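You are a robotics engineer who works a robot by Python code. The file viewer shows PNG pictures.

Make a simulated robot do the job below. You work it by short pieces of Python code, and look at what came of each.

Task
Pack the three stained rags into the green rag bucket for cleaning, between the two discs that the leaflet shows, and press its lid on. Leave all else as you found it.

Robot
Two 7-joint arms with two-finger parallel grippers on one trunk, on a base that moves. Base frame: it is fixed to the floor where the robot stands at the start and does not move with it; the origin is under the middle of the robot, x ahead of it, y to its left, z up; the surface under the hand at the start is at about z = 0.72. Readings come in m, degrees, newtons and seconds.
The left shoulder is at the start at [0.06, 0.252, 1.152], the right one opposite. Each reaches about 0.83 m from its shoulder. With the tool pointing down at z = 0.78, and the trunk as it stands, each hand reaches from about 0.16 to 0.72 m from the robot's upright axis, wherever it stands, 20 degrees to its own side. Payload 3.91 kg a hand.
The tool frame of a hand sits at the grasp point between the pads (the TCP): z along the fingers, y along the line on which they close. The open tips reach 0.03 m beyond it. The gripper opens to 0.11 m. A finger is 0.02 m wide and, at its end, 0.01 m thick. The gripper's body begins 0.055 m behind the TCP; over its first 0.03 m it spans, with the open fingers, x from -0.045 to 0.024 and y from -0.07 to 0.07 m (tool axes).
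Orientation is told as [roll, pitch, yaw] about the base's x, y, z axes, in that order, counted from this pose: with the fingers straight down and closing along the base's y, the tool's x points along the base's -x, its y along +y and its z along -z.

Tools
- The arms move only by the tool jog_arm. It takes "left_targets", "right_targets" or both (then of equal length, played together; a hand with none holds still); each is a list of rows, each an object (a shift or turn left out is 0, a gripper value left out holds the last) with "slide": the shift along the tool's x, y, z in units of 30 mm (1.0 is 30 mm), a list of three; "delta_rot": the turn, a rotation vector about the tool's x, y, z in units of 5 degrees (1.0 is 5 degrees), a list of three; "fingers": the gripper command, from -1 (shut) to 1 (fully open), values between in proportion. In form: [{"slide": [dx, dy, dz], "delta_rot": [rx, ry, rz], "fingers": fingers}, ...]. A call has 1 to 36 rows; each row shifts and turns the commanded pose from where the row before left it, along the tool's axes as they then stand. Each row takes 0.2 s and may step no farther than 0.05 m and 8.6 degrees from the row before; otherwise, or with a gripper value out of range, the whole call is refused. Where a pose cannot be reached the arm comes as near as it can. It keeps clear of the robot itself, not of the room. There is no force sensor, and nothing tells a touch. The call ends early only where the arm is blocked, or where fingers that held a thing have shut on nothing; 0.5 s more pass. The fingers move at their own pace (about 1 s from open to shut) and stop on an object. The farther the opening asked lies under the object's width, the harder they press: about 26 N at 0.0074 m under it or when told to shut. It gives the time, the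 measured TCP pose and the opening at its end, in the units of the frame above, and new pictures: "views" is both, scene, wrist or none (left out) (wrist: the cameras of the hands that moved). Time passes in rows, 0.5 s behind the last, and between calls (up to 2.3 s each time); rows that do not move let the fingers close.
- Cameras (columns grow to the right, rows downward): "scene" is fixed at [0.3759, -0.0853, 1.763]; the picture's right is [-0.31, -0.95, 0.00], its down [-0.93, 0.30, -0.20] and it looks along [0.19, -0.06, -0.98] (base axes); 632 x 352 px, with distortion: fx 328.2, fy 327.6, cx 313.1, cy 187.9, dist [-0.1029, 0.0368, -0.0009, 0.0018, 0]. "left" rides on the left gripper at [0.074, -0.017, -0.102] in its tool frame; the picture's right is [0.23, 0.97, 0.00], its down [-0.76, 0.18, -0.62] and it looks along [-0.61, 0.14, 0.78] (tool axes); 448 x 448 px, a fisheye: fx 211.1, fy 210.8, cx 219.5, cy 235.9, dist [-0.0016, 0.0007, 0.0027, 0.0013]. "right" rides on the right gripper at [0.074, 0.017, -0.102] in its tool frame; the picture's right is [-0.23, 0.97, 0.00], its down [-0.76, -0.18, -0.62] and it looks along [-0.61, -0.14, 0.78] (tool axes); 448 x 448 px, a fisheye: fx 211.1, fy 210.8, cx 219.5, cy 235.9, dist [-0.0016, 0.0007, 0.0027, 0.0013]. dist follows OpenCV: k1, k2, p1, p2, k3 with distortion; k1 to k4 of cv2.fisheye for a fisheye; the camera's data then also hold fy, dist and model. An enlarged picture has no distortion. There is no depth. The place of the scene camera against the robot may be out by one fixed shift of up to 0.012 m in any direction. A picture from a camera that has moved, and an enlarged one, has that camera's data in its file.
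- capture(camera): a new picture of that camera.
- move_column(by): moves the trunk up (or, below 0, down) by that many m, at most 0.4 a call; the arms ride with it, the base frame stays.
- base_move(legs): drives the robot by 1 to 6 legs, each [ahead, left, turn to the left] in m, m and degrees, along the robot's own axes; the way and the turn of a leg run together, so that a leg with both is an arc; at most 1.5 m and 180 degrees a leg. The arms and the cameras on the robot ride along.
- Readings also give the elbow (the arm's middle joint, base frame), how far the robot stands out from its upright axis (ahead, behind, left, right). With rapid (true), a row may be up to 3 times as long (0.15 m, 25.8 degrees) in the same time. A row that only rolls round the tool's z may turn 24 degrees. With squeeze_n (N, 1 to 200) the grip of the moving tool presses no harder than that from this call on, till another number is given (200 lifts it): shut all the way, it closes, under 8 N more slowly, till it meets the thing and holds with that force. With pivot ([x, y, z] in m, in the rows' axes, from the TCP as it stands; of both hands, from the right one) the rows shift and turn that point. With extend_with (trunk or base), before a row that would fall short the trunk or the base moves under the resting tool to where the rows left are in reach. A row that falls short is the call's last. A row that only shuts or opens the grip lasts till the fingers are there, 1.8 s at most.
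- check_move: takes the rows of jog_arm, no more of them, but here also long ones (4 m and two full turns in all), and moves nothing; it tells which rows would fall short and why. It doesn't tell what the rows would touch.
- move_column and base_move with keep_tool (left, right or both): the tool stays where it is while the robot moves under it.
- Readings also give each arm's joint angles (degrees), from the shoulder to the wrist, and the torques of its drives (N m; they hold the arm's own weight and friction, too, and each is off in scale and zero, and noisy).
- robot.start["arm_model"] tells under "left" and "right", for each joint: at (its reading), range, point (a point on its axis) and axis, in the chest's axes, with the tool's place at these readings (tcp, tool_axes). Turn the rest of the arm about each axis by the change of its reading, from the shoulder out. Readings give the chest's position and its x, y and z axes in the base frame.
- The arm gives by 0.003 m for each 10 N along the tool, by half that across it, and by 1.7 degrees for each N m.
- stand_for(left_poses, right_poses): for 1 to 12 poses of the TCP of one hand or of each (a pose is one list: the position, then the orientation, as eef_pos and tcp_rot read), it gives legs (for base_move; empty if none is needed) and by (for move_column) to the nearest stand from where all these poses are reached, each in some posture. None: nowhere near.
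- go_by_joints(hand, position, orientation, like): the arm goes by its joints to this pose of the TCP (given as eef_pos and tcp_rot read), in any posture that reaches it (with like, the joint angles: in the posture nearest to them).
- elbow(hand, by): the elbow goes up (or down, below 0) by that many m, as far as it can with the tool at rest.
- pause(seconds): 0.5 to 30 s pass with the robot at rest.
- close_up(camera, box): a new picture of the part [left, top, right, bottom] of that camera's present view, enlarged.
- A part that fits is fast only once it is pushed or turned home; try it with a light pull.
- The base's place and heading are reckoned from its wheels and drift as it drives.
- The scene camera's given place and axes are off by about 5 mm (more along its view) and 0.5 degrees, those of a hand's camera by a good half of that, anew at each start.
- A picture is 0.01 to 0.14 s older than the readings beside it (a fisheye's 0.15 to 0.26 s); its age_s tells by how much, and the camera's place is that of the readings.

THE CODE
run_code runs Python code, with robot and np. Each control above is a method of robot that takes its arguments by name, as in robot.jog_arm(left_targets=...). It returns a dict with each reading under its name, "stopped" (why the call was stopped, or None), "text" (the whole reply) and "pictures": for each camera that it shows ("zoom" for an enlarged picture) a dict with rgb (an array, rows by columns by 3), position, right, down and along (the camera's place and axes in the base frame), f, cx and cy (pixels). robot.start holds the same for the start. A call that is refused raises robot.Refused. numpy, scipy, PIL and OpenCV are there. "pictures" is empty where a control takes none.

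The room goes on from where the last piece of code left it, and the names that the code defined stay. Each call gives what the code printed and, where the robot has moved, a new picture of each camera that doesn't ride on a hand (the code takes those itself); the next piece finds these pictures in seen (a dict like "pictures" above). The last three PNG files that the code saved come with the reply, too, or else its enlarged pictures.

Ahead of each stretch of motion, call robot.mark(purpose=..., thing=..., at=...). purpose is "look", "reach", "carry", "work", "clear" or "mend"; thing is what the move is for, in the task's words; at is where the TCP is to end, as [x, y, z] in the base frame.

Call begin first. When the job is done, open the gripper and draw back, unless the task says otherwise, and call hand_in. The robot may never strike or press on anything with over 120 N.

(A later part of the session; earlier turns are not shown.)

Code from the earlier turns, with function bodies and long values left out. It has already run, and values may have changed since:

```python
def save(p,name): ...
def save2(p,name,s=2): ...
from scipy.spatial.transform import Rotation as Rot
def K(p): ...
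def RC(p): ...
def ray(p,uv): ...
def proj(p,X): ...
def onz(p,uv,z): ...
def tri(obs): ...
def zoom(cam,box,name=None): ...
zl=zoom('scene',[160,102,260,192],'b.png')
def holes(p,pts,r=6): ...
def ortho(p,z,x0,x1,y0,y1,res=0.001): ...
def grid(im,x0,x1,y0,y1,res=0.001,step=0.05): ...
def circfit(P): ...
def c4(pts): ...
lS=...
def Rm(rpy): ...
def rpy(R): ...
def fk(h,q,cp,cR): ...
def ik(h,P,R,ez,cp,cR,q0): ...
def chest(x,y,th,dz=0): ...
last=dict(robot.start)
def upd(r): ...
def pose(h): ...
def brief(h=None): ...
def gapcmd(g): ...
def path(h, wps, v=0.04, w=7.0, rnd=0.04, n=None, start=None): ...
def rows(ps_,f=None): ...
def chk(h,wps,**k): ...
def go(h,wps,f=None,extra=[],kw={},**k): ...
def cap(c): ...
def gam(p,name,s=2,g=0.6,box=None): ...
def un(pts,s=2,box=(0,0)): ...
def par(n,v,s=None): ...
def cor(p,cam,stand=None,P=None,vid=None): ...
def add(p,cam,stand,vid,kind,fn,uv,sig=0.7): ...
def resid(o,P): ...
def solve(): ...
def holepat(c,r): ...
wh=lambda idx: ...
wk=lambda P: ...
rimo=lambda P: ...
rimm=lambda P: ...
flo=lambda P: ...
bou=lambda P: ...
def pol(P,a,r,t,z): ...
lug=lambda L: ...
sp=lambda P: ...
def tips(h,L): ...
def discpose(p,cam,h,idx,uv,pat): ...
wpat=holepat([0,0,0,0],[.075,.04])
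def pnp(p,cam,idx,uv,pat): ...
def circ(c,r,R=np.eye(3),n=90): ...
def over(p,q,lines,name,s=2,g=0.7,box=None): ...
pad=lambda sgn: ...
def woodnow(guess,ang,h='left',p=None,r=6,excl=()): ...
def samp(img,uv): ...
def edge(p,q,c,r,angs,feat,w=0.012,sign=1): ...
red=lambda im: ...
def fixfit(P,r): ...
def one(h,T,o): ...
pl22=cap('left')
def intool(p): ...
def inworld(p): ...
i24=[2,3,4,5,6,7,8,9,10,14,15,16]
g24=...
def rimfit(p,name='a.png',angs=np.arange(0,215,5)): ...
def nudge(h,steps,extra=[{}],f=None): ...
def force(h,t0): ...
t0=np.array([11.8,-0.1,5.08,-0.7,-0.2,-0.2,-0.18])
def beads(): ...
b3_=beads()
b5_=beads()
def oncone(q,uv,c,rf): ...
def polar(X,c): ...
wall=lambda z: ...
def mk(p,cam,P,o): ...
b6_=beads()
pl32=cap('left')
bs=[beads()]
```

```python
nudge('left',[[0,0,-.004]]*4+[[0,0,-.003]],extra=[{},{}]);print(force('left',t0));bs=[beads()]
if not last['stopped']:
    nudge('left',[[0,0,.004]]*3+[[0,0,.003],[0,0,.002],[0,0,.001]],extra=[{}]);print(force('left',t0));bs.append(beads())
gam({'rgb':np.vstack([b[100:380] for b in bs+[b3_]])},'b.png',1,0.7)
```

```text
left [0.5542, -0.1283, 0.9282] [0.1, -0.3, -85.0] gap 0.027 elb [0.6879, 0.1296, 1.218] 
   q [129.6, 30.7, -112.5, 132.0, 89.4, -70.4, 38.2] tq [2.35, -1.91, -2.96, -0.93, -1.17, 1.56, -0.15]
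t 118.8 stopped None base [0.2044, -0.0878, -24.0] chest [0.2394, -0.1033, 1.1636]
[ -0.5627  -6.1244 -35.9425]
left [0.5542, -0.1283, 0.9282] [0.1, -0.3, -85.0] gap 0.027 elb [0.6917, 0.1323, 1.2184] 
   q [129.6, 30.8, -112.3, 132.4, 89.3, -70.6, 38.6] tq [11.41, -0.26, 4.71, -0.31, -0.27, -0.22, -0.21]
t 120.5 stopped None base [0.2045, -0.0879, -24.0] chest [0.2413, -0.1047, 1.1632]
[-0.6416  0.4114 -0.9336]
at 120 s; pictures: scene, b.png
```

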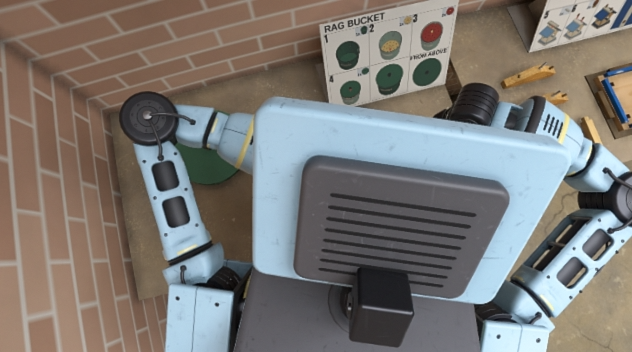

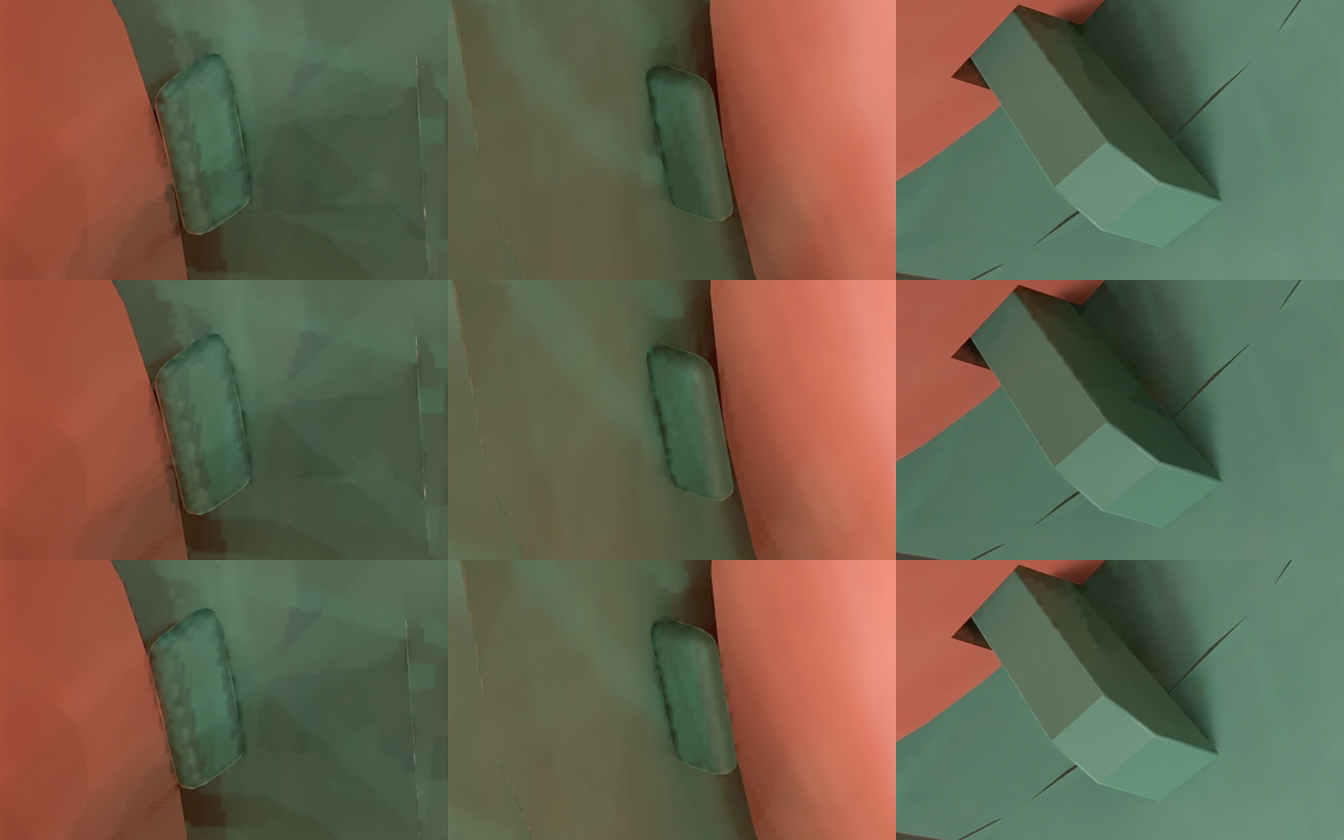

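```python
nudge('left',[[0,0,.001],[0,0,.001],[0,0,.0007]],extra=[{}]);print(force('left',t0));b7_=beads()
gam({'rgb':np.vstack([b[100:380] for b in [bs[-1],b7_,b3_]])},'b.png',1,0.7)
```

```text
left [0.5543, -0.1292, 0.9297] [-0.2, -0.3, -85.0] gap 0.027 elb [0.688, 0.1312, 1.2185] 
   q [129.8, 31.0, -111.9, 132.4, 89.8, -70.7, 38.3] tq [11.69, 0.23, 5.09, -0.29, -0.27, -0.09, -0.17]
t 121.5 stopped None base [0.2045, -0.0878, -24.0] chest [0.2415, -0.1046, 1.1632]
[-0.3757  0.8425  0.5412]
at 121 s; pictures: scene, b.png
```

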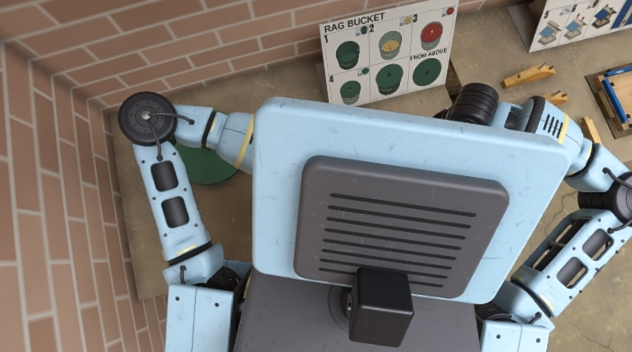

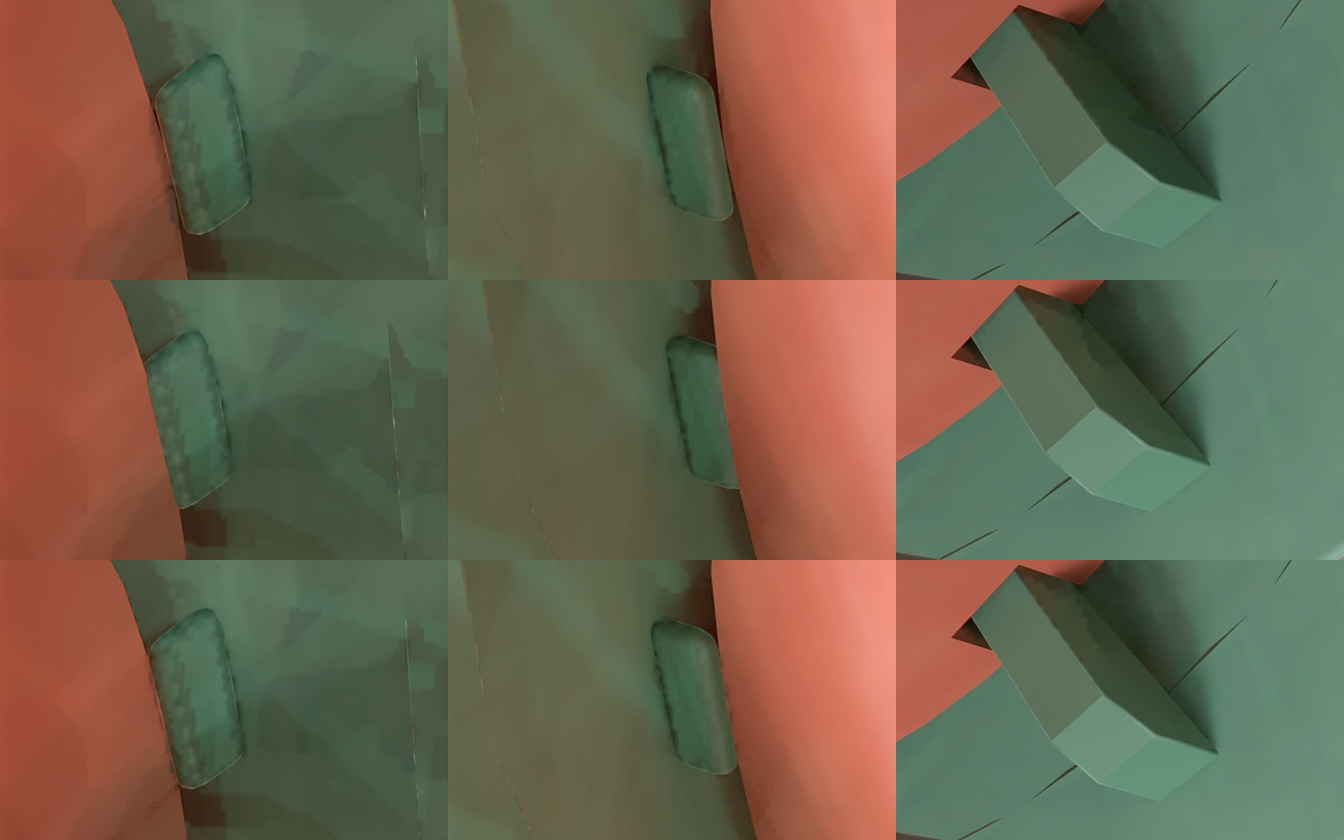

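```python
pl33=cap('left');X,R=pnp(intool(pl33),'left',i24,holes(pl33,g24,7),wpat)
def indisc(p,X=X,R=R@Rot.from_euler('z',75,degrees=True).as_matrix()):
    q=cor(intool(p),'left');qd=dict(q);qd['position']=R.T@(q['position']-X)
    for k in('right','down','along'):qd[k]=R.T@q[k]
    return qd
qd=indisc(pl33)
angs=np.r_[0:20:3,62:72:3,172:215:3]
e=edge(pl33,qd,[0,0,.049],.1248,angs,red,w=0.005)
for z in(0.048,0.049,0.05):print(z,circfit(onz(qd,e,z)),fixfit(onz(qd,e,z),.1248))
over(pl33,qd,[onz(qd,e,.049),circ([0,0,.049],.1248)],'c.png')
zk_=zoom('left',[315,225,365,280]);gam(zk_,'a.png',2,0.6)
za=zoom('left',[335,92,375,132]);zb_=zoom('left',[52,142,92,182]);gam({'rgb':np.hstack([za['rgb'][:,100:350],zb_['rgb'][:,100:350]])},'b.png',2,0.6)
```

```text
0.048 (array([ 0.0001, -0.0014,  0.1271]), 0.0008105312116945978) (array([-0.002 ,  0.0004]), 0.0016935877526503323)
0.049 (array([-0.0002, -0.0005,  0.1256]), 0.0008006529547787458) (array([-0.0007,  0.0005]), 0.0008982118376902685)
0.05 (array([-0.0005,  0.0003,  0.124 ]), 0.0007907746978628937) (array([ 0.0002, -0.0001]), 0.0009421688831065263)
at 121 s; pictures: c.png, a.png, b.png
```

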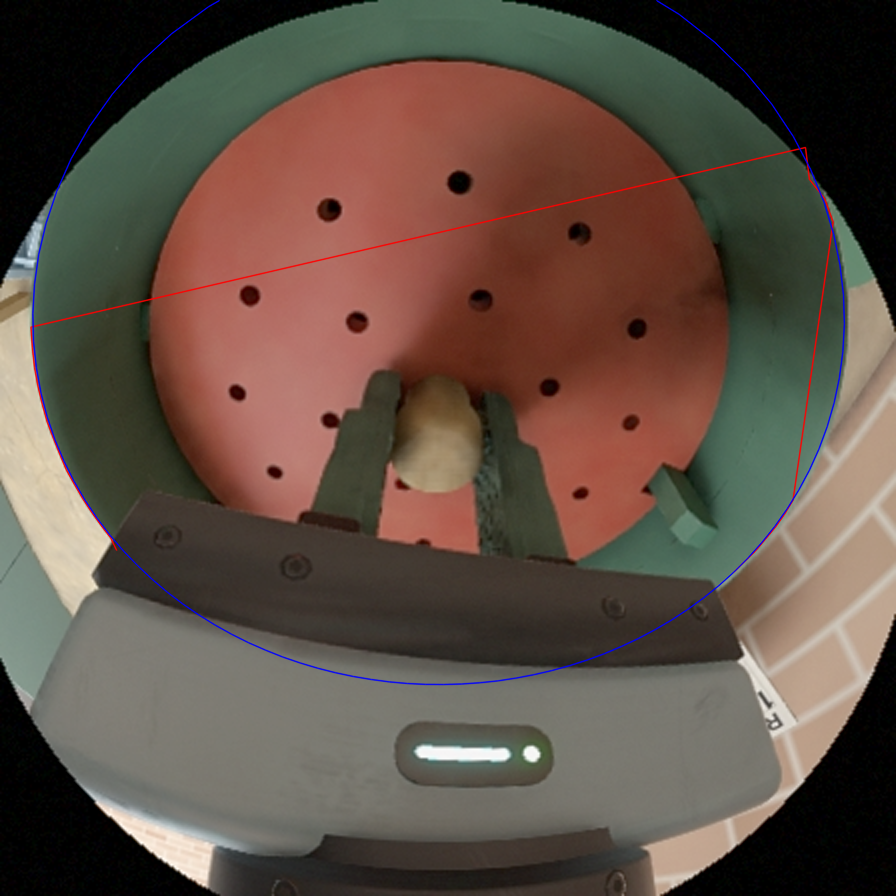

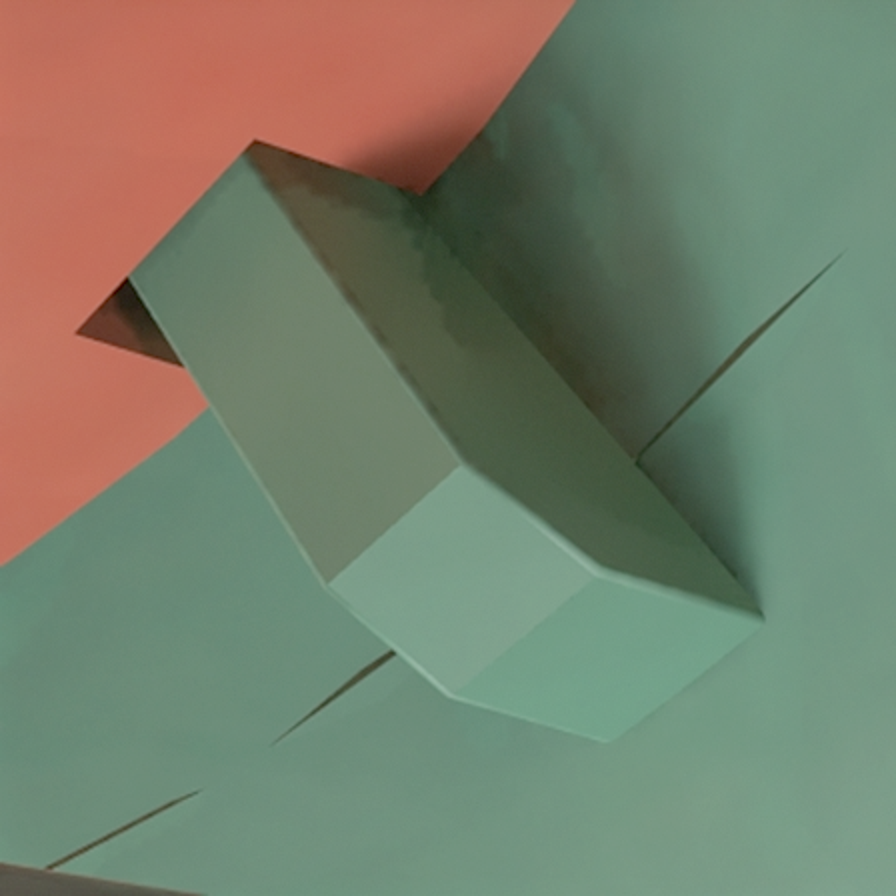

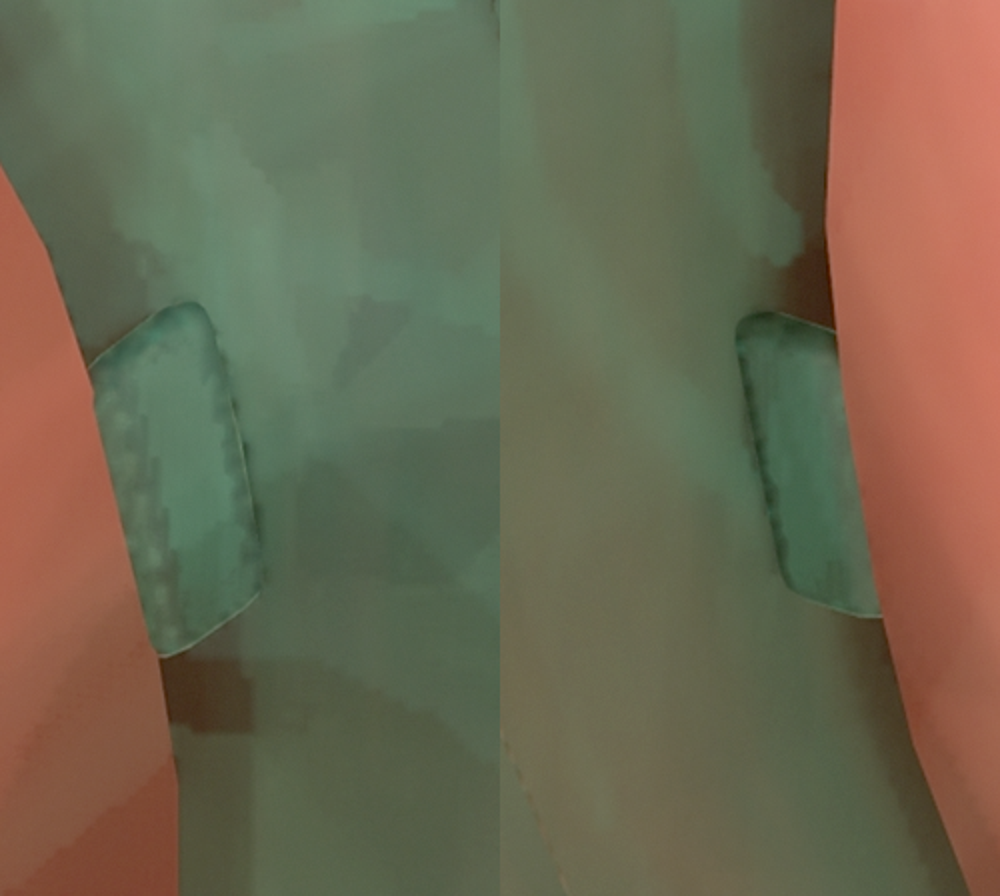

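```python
qd=indisc(zk_)
print('notch',onz(qd,un([(254,140),(424,195),(75,333)]),0))
for z in(0.031,0.033,0.035):print(z,onz(qd,un([(767,618),(607,743),(598,572),(450,695)]),z)[:,:2].ravel())
for z in(0.001,0.002):
    print(polar(onz(indisc(za),un([(203,300),(265,590)],2,(100,0)),z),np.zeros(2)),polar(onz(indisc(zb_),un([(735-500,315),(788-500,595)],2,(100,0)),z),np.zeros(2)))
zz=zoom('scene',[408,12,458,56]);gam(zz,'a.png',2,0.8)
zz=zoom('scene',[330,60,412,110]);gam(zz,'b.png',2,0.8)
```

```text
notch [[ 0.1002  0.0084  0.    ]
 [ 0.1138  0.0085  0.    ]
 [ 0.1002 -0.0094  0.    ]]
0.031 [ 0.1224  0.0048  0.1223 -0.0072  0.1102  0.0044  0.1102 -0.0069]
0.033 [ 0.1194  0.0061  0.1194 -0.0057  0.1075  0.0058  0.1075 -0.0054]
0.035 [ 0.1164  0.0074  0.1164 -0.0041  0.1048  0.0071  0.1047 -0.0039]
[[ 0.1178 63.5646  0.001 ]
 [ 0.1179 56.1606  0.001 ]] [[   0.1167  175.8811    0.001 ]
 [   0.1167 -176.5003    0.001 ]]
[[ 0.1172 63.7638  0.002 ]
 [ 0.1173 56.3831  0.002 ]] [[   0.116   175.6229    0.002 ]
 [   0.1159 -176.7712    0.002 ]]
at 121 s; pictures: a.png, b.png
```

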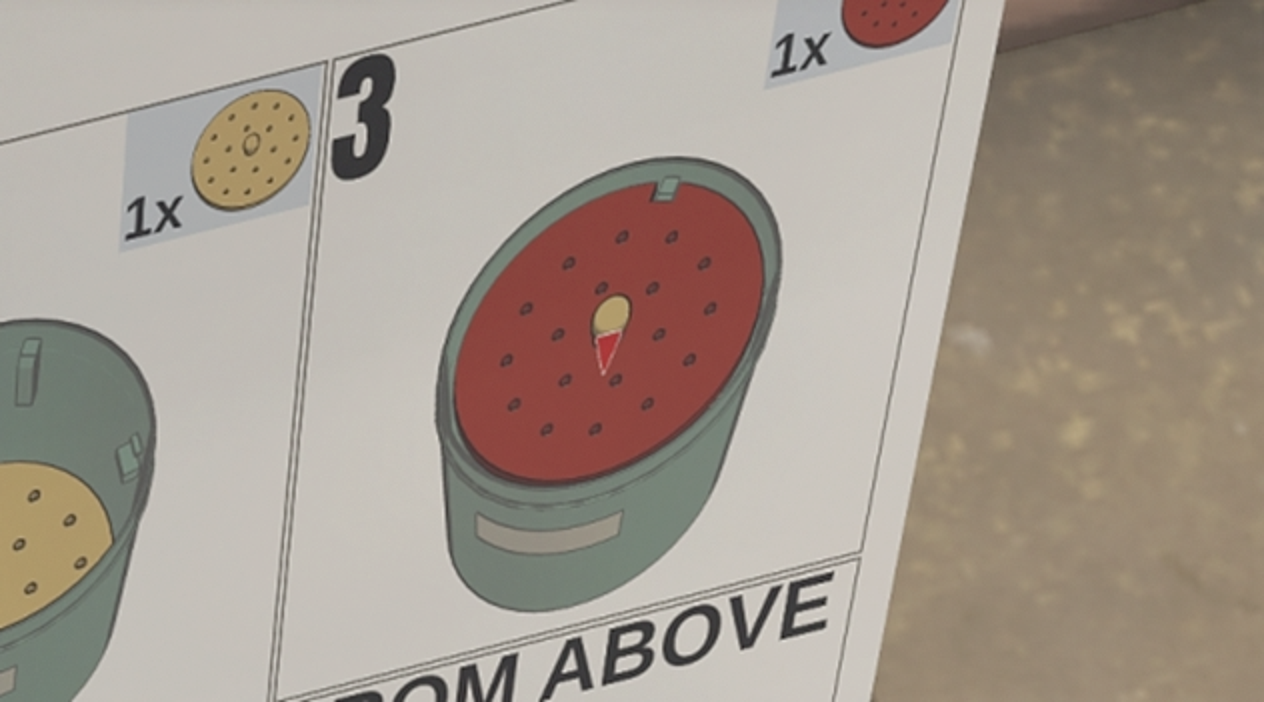

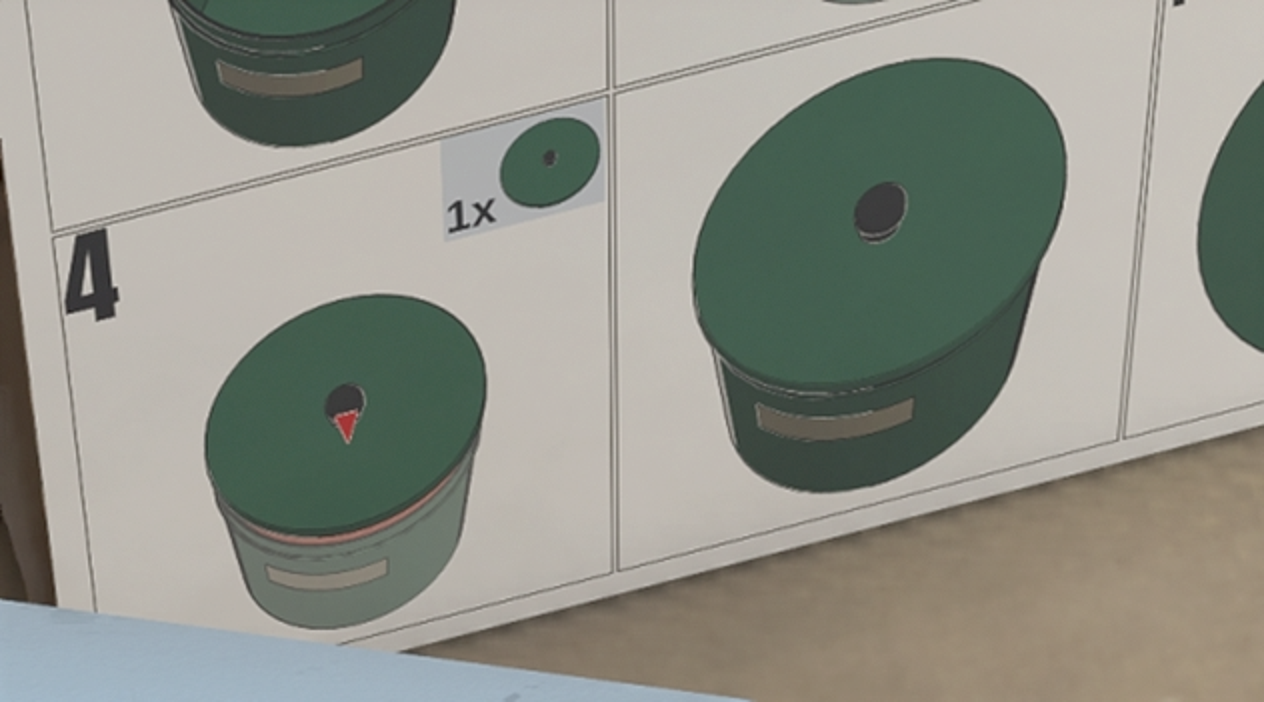

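```python
robot.mark(purpose='work',thing='red disc',at=[0.554,-0.128,0.928])
up=[[0,0,s] for s in(.008,.016,.02,.018,.011)]
dn=[[0,0,-s] for s in(.008,.016,.018,.015,.010,.006,.004,.004,.004,.004,.004,.0025)]
print(sum(s[2] for s in up+dn))
nudge('left',up+dn,extra=[{},{}]);print(force('left',t0));b8_=beads()
gam({'rgb':np.vstack([b[100:380] for b in [bs[0],b8_]])},'b.png',1,0.7)
```

```text
-0.0225
left [0.5531, -0.129, 0.9264] [0.1, -0.3, -84.9] gap 0.027 elb [0.6875, 0.129, 1.2186] 
   q [129.7, 30.7, -112.3, 132.0, 89.5, -70.5, 38.3] tq [0.78, -2.35, -4.04, -0.4, -0.91, 1.91, -0.15]
t 125.3 stopped None base [0.2045, -0.0878, -24.0] chest [0.2384, -0.1032, 1.1631]
[ -2.1593  -6.4471 -40.4253]
at 125 s; pictures: scene, b.png
```

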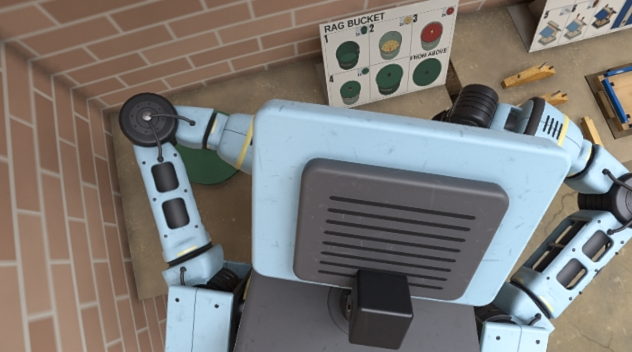

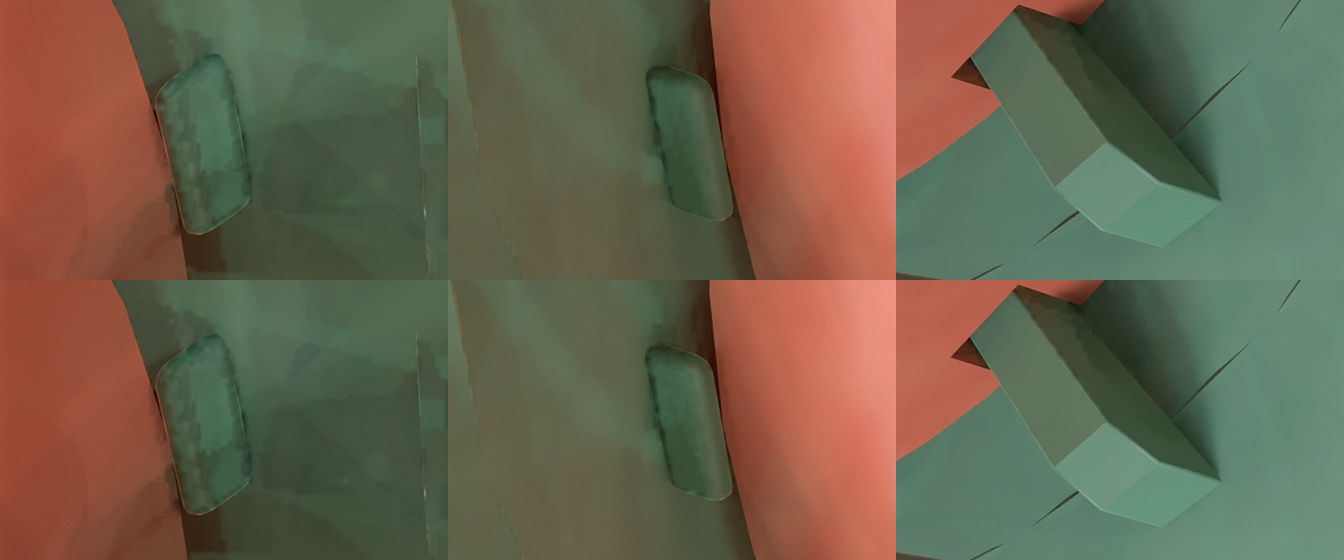

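```python
robot.mark(purpose='clear',thing='red disc',at=[0.554,-0.128,1.01])
P,Rt=pose('left')
sl=lambda z:{'slide':(Rt.T@np.array([0,0,z])/.03).tolist()}
rr=[sl(.005),sl(.005),sl(.003),{'fingers':gapcmd(0.045)},sl(.004),sl(.01),dict(sl(.022),fingers=gapcmd(0.075)),sl(.028),sl(.02),sl(.008),{}]
r=upd(robot.jog_arm(left_targets=rr));brief('left')
pl34=cap('left');gam(pl34,'a.png',3,0.7,[60,20,380,300]);pr34=cap('right');gam(pr34,'b.png',5,0.7,[300,100,448,290])
```

```text
left [0.5523, -0.1286, 1.012] [0.1, -0.3, -84.9] gap 0.0751 elb [0.6729, 0.1471, 1.2681] 
   q [139.5, 32.9, -104.8, 132.1, 104.5, -75.7, 34.1] tq [10.66, -0.72, 4.5, -1.64, -0.18, -0.21, -0.17]
t 128.1 stopped None base [0.2045, -0.0878, -24.0] chest [0.2412, -0.104, 1.1615]
at 128 s; pictures: scene, a.png, b.png
```

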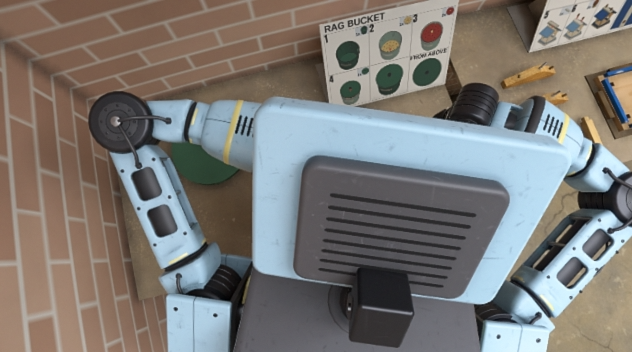

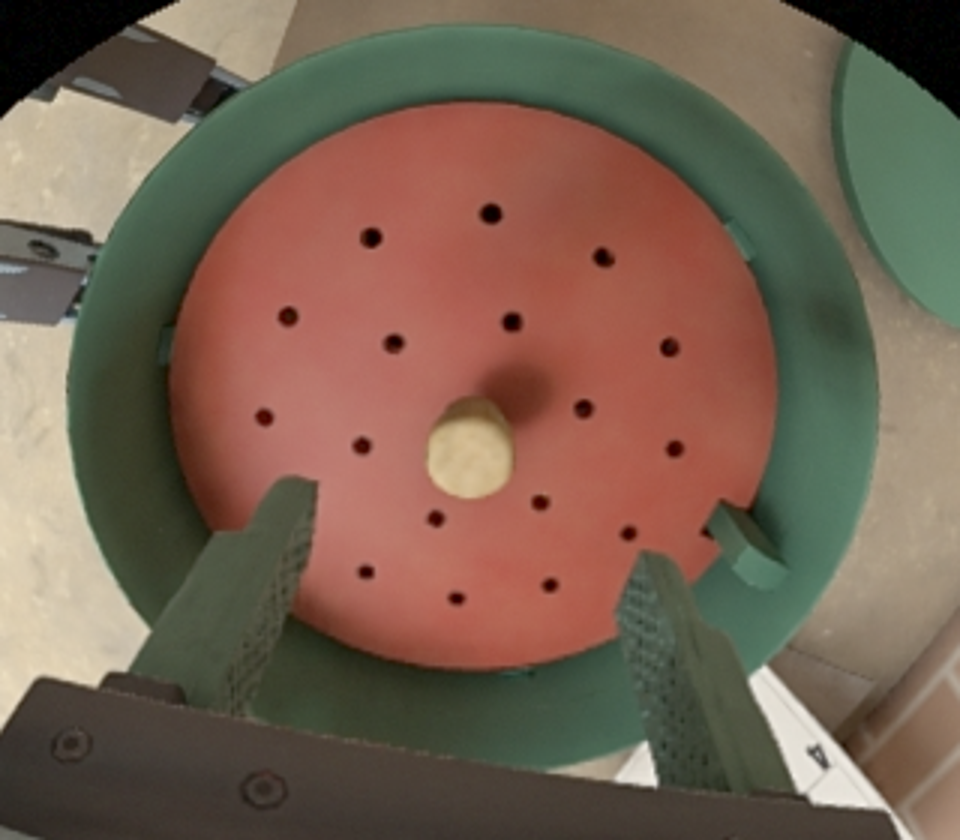

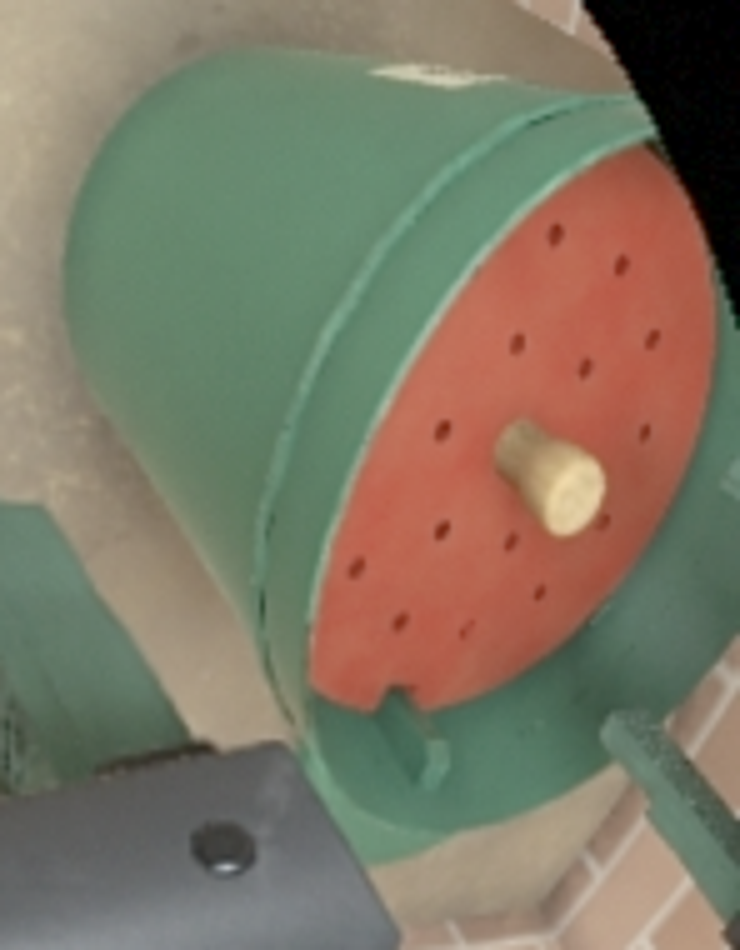

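```python
b=[60,20]
g34=un([(457,598),(366,571),(265,417),(288,316),(371,237),(490,213),(603,257),(669,347),(675,449),(628,533),(550,585),(436,518),(362,446),(394,343),(512,322),(583,408),(540,502)],3,b);i34=[0,1,3,4,5,6,7,8,9,10,11,12,13,14,15,16,17]
X34,R34=discpose(inworld(pl34),'left','left',i34,holes(pl34,g34,5),wpat)
q=cor(inworld(pl34),'left');e=edge(pl34,q,[*X34[:2],0.948],0.1248,np.r_[-20:135:5,175:230:5],red,w=0.005)
for z in(0.946,0.948,0.95):print(z,circfit(onz(q,e,z)))
gam({'rgb':np.hstack([zoom('left',bb)['rgb'] for bb in([290,82,325,117],[98,118,133,153],[215,226,250,261])])},'b.png',1,0.6)
T=[0.818,0.143,0.795]
robot.mark(purpose='reach',thing='lid',at=[0.818,0.143,0.777])
go('left',[([0.76,0.09,1.0],[0,0,-55]),([T[0],T[1],0.89],[0,0,-45]),(T,[0,0,-45])],f=gapcmd(0.08),v=0.036,rnd=0.06,extra=[{}])
pl35=cap('left');q=cor(inworld(pl35),'left')
over(pl35,q,[circ([.818,.143,.743],.128),circ([.818,.143,.743],.017),circ([.818,.143,.773],.02)],'a.png',2,0.8)
```

```text
centre [ 0.5486 -0.129   0.8946] rpy [ -0.0545   0.0011 -76.5322] in tool [ 0.0006 -0.0039  0.1174]
0.946 (array([ 0.5487, -0.1286,  0.1254]), 0.0006780742860986262)
0.948 (array([ 0.5485, -0.1278,  0.1239]), 0.0006698095988088293)
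0.95 (array([ 0.5482, -0.1269,  0.1223]), 0.0006615449115190197)
left [0.8211, 0.1425, 0.7941] [-0.1, 0.2, -45.1] gap 0.0798 elb [0.6273, 0.3185, 1.1452] 
   q [117.1, 65.9, -123.6, 90.9, 90.7, -58.4, 3.7] tq [10.72, -0.49, 4.88, -0.31, -0.29, -0.13, -0.12]
t 131.9 stopped None base [0.2045, -0.0878, -24.0] chest [0.2408, -0.1042, 1.1642]
at 132 s; pictures: scene, b.png, a.png
```

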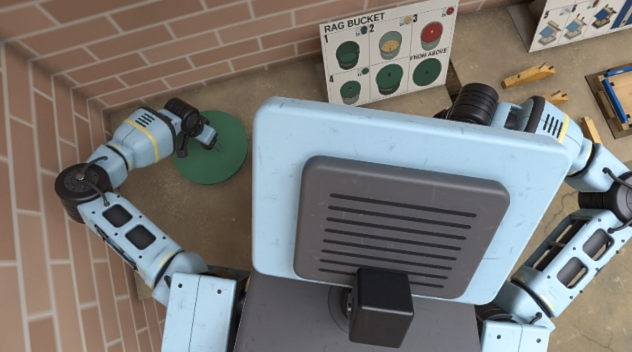

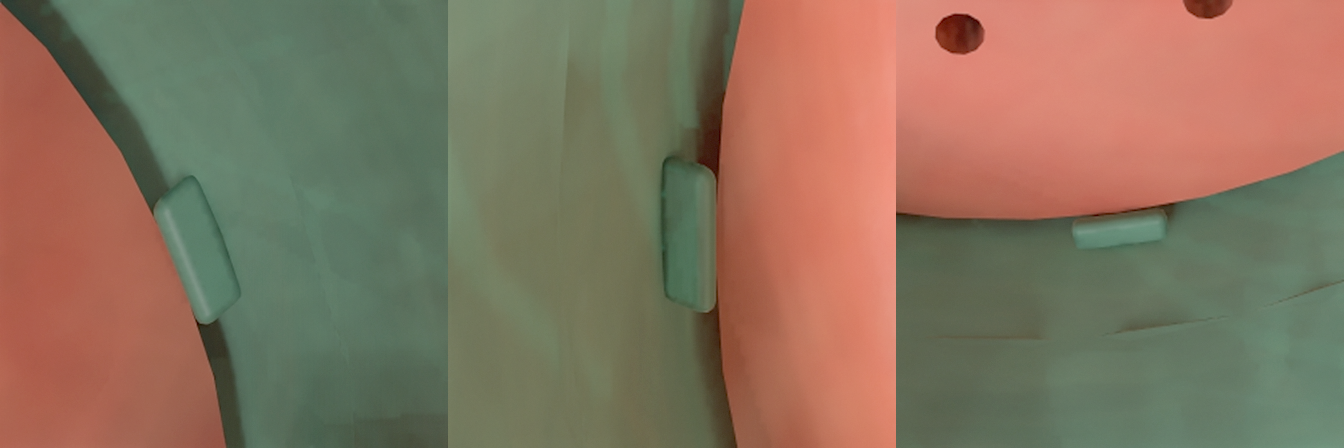

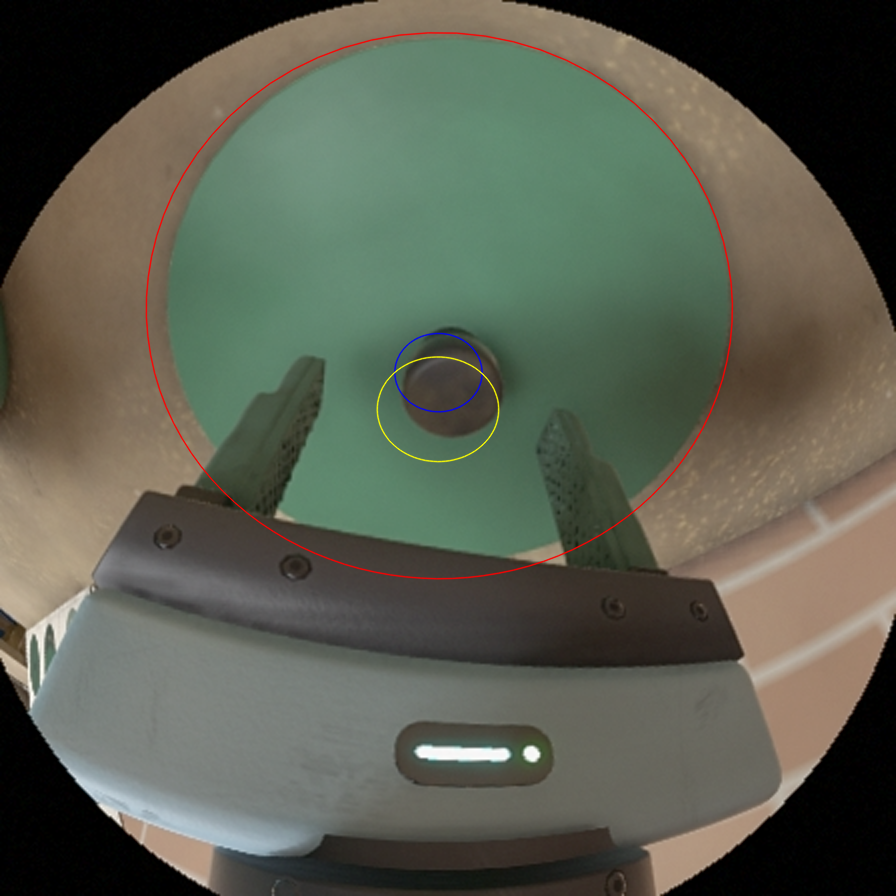

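```python
rg=lambda im:im[...,0]-im[...,1]
q=cor(inworld(pl35),'left');e35=edge(pl35,q,[.823,.147,.735],.129,np.r_[5:262:6,-65:-20:6],rg,w=0.012)
for z in(0.73,0.733,0.736,0.74):print(z,circfit(onz(q,e35,z)),circfit(onz(cor(zl,'scene'),lS,z)))
qs=cor(zl,'scene');es=edge(zl,qs,[.8227,.1394,.735],.129,np.arange(-40,130,5),rg,w=0.006);print(circfit(onz(qs,es,.735)))
es=edge(zl,qs,[.8227,.1394,.735],.129,np.arange(-60,260,5),rg,w=0.01);print(circfit(onz(qs,es,.735)))
c,_=circfit(onz(q,e35,.734))
zk2=zoom('left',[190,152,262,228]);over(zk2,cor(inworld(zk2),'left'),[circ([*c[:2],.734],.014),circ([*c[:2],.762],.018)],'a.png',2,0.6)
over(pl35,q,[onz(q,e35,.734),circ([*c[:2],.734],c[2])],'b.png',2,0.8)
gam(pl22,'c.png',5,0.7,[320,25,448,220])
```

```text
0.73 (array([0.8211, 0.1479, 0.1305]), 0.0028445194230698823) (array([0.8248, 0.1405, 0.1296]), 0.0014008253929243748)
0.733 (array([0.82  , 0.1485, 0.1281]), 0.0027921262217310266) (array([0.8235, 0.1399, 0.1292]), 0.0013967473122063897)
0.736 (array([0.8188, 0.1491, 0.1257]), 0.0027397330203921774) (array([0.8223, 0.1392, 0.1289]), 0.0013926692314884068)
0.74 (array([0.8173, 0.1499, 0.1225]), 0.0026698754186070344) (array([0.8206, 0.1383, 0.1283]), 0.0013872317905311204)
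(array([0.8212, 0.1399, 0.129 ]), 0.0001102205443152717)
(array([0.8197, 0.1383, 0.1302]), 0.0010893806531880297)
at 132 s; pictures: a.png, b.png, c.png
```

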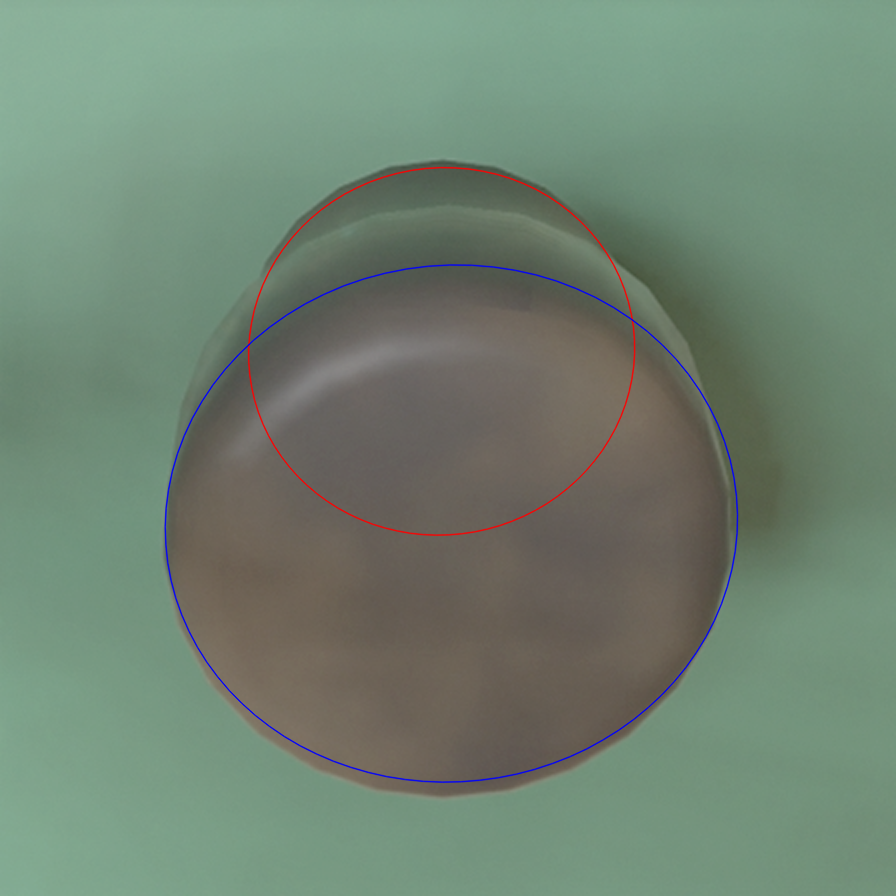

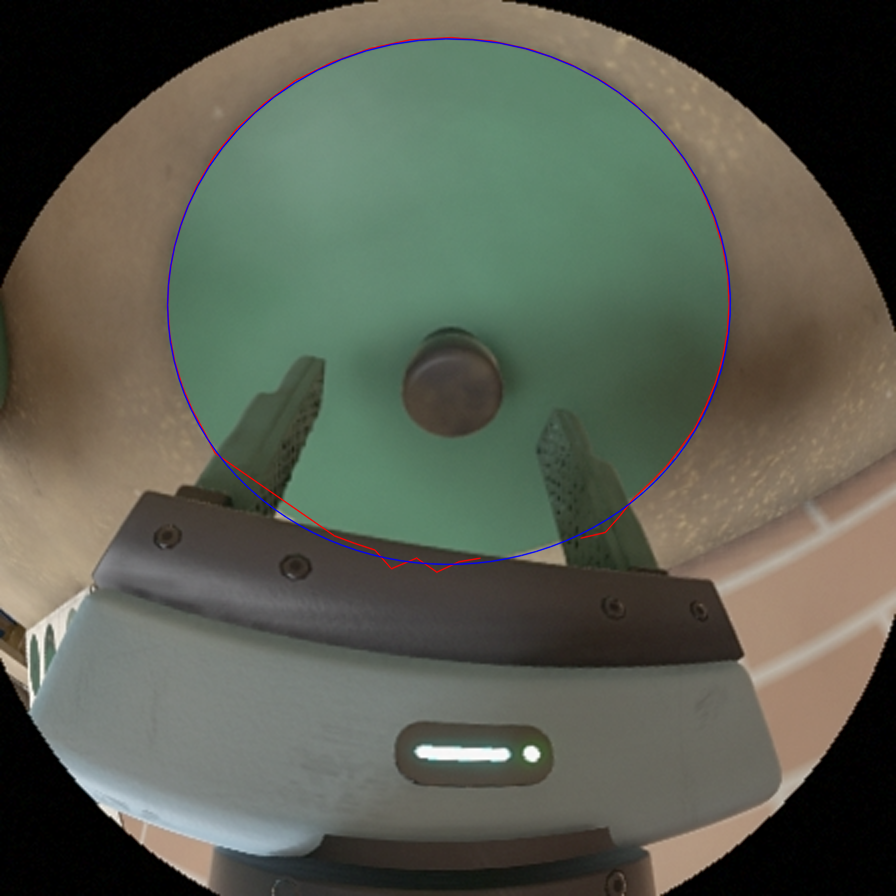

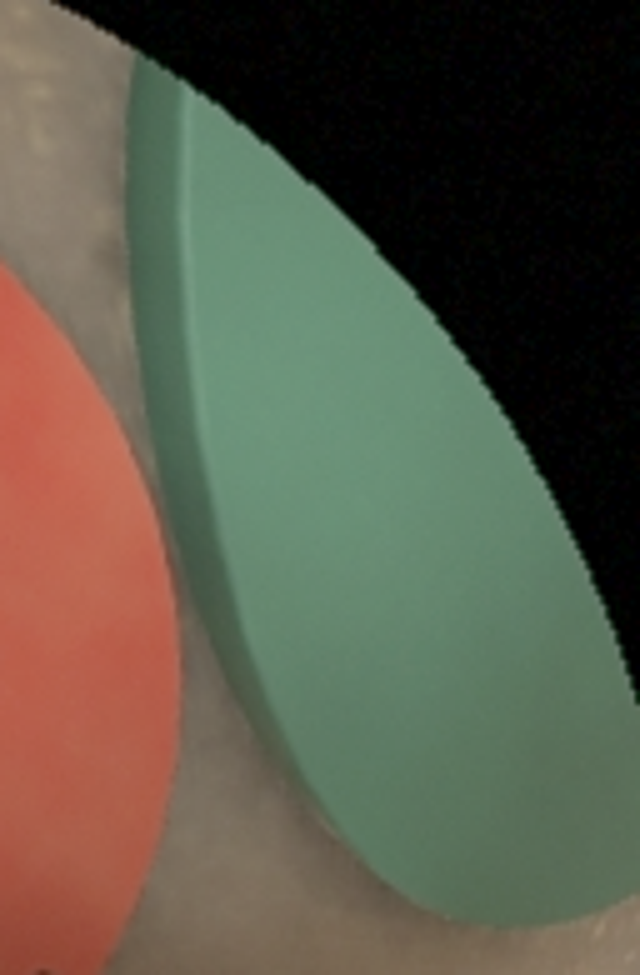

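```python
c,_=circfit(onz(q,e35[2:43],.733));print(c)
P,Rt=pose('left');d=Rt.T@(np.array([c[0],c[1],.733])-P);print(d)
s=np.array([d[0],d[1]+0.0012,d[2]-0.034])
r=upd(robot.jog_arm(left_targets=[{'slide':(s*[.6,.6,.35]/.03).tolist(),'fingers':gapcmd(0.055)},{'slide':(s*[.4,.4,.45]/.03).tolist()},{'slide':(s*[0,0,.2]/.03).tolist()},{'fingers':-1},{},{}]));brief('left')
assert 0.025<last['left_finger_gap']<0.042
robot.mark(purpose='carry',thing='lid',at=[0.551,-0.129,0.985])
r=upd(robot.jog_arm(left_targets=[{'slide':[0,0,-s/.03],'fingers':-1} for s in(.003,.006,.008,.008)]));brief('left')
pl36=cap('left');gam(pl36,'a.png',2,0.9)
```

```text
[0.8193 0.1484 0.1278]
[0.0052 0.003  0.0611]
left [0.8199, 0.1494, 0.7672] [-0.1, 0.2, -45.1] gap 0.0348 elb [0.6287, 0.3165, 1.1339] 
   q [113.2, 64.9, -123.6, 88.3, 90.4, -54.9, 2.7] tq [10.9, 0.19, 4.79, -0.34, -0.13, -0.06, -0.16]
t 133.9 stopped None base [0.2045, -0.0878, -24.0] chest [0.2408, -0.1042, 1.1642]
left [0.8199, 0.1485, 0.7926] [-0.2, 0.2, -45.1] gap 0.0348 elb [0.6225, 0.3253, 1.142] 
   q [116.0, 67.0, -122.3, 91.1, 90.0, -58.7, 3.1] tq [11.23, -0.38, 5.39, -0.58, -0.17, -0.29, -0.21]
t 135.1 stopped None base [0.2045, -0.0879, -24.0] chest [0.2409, -0.1042, 1.1642]
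at 135 s; pictures: scene, a.png
```

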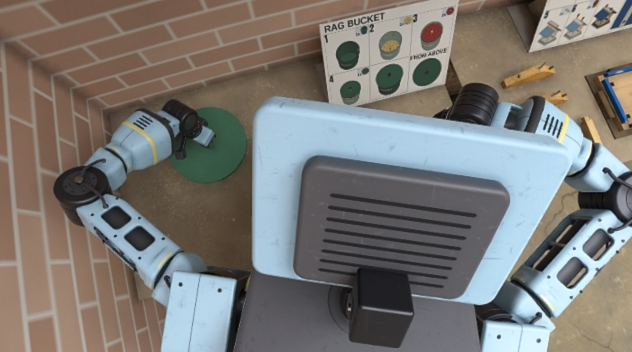

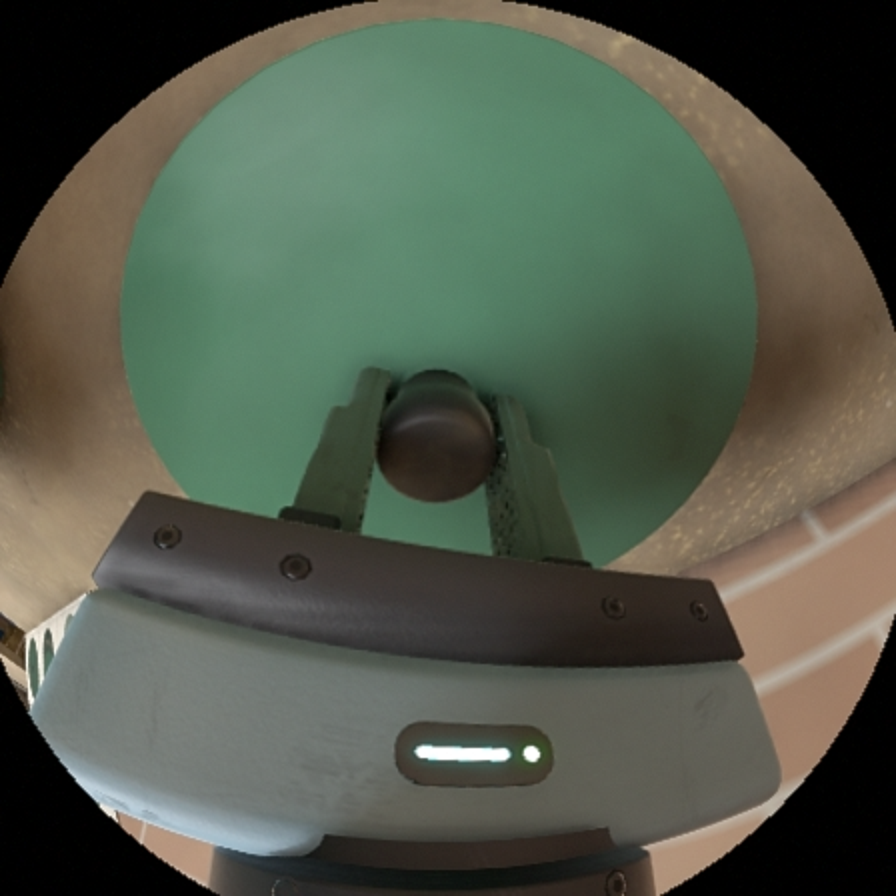

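```python
def lidintool(p):
    q=cor(intool(p),'left');e=edge(p,q,[0,0,.034],.129,np.r_[-128:140:5],rg,w=0.008)
    for z in(0.033,0.034,0.035,0.036):print(z,circfit(onz(q,e,z)))
    return e
e36=lidintool(pl36)
go('left',[([0.815,0.145,1.04],[0,0,-55]),([0.551,-0.129,1.04],[0,0,-85]),([0.551,-0.129,1.003],[0,0,-85])],f=-1,v=0.028,rnd=0.06,extra=[{}])
pl37=cap('left');e37=lidintool(pl37);gam(pl37,'a.png',1,0.8)
pr37=cap('right');gam(pr37,'b.png',5,0.7,[300,100,448,300])
zr37=zoom('right',[335,190,420,290]);gam(zr37,'c.png',2,0.7)
```

```text
0.033 (array([-0.0006, -0.0011,  0.1288]), 0.0012284484963986598)
0.034 (array([-0.0012, -0.0009,  0.1298]), 0.0012377905947474135)
0.035 (array([-0.0017, -0.0008,  0.1308]), 0.0012471326930961668)
0.036 (array([-0.0023, -0.0007,  0.1318]), 0.0012564747914449246)
left [0.5489, -0.1281, 1.0006] [0.2, 0.1, -85.0] gap 0.0348 elb [0.6766, 0.1415, 1.2579] 
   q [137.4, 32.2, -104.6, 132.7, 102.5, -76.0, 35.9] tq [11.52, -0.35, 5.09, -1.06, -0.22, -0.19, -0.14]
t 140.5 stopped None base [0.2045, -0.0879, -24.0] chest [0.2412, -0.1039, 1.1618]
0.033 (array([-0.0006, -0.0009,  0.1287]), 0.0011127771365275153)
0.034 (array([-0.0011, -0.0008,  0.1297]), 0.001121239577956815)
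0.035 (array([-0.0017, -0.0007,  0.1307]), 0.0011297020193861166)
0.036 (array([-0.0022, -0.0006,  0.1316]), 0.0011381644608154157)
at 141 s; pictures: scene, a.png, b.png, c.png
```

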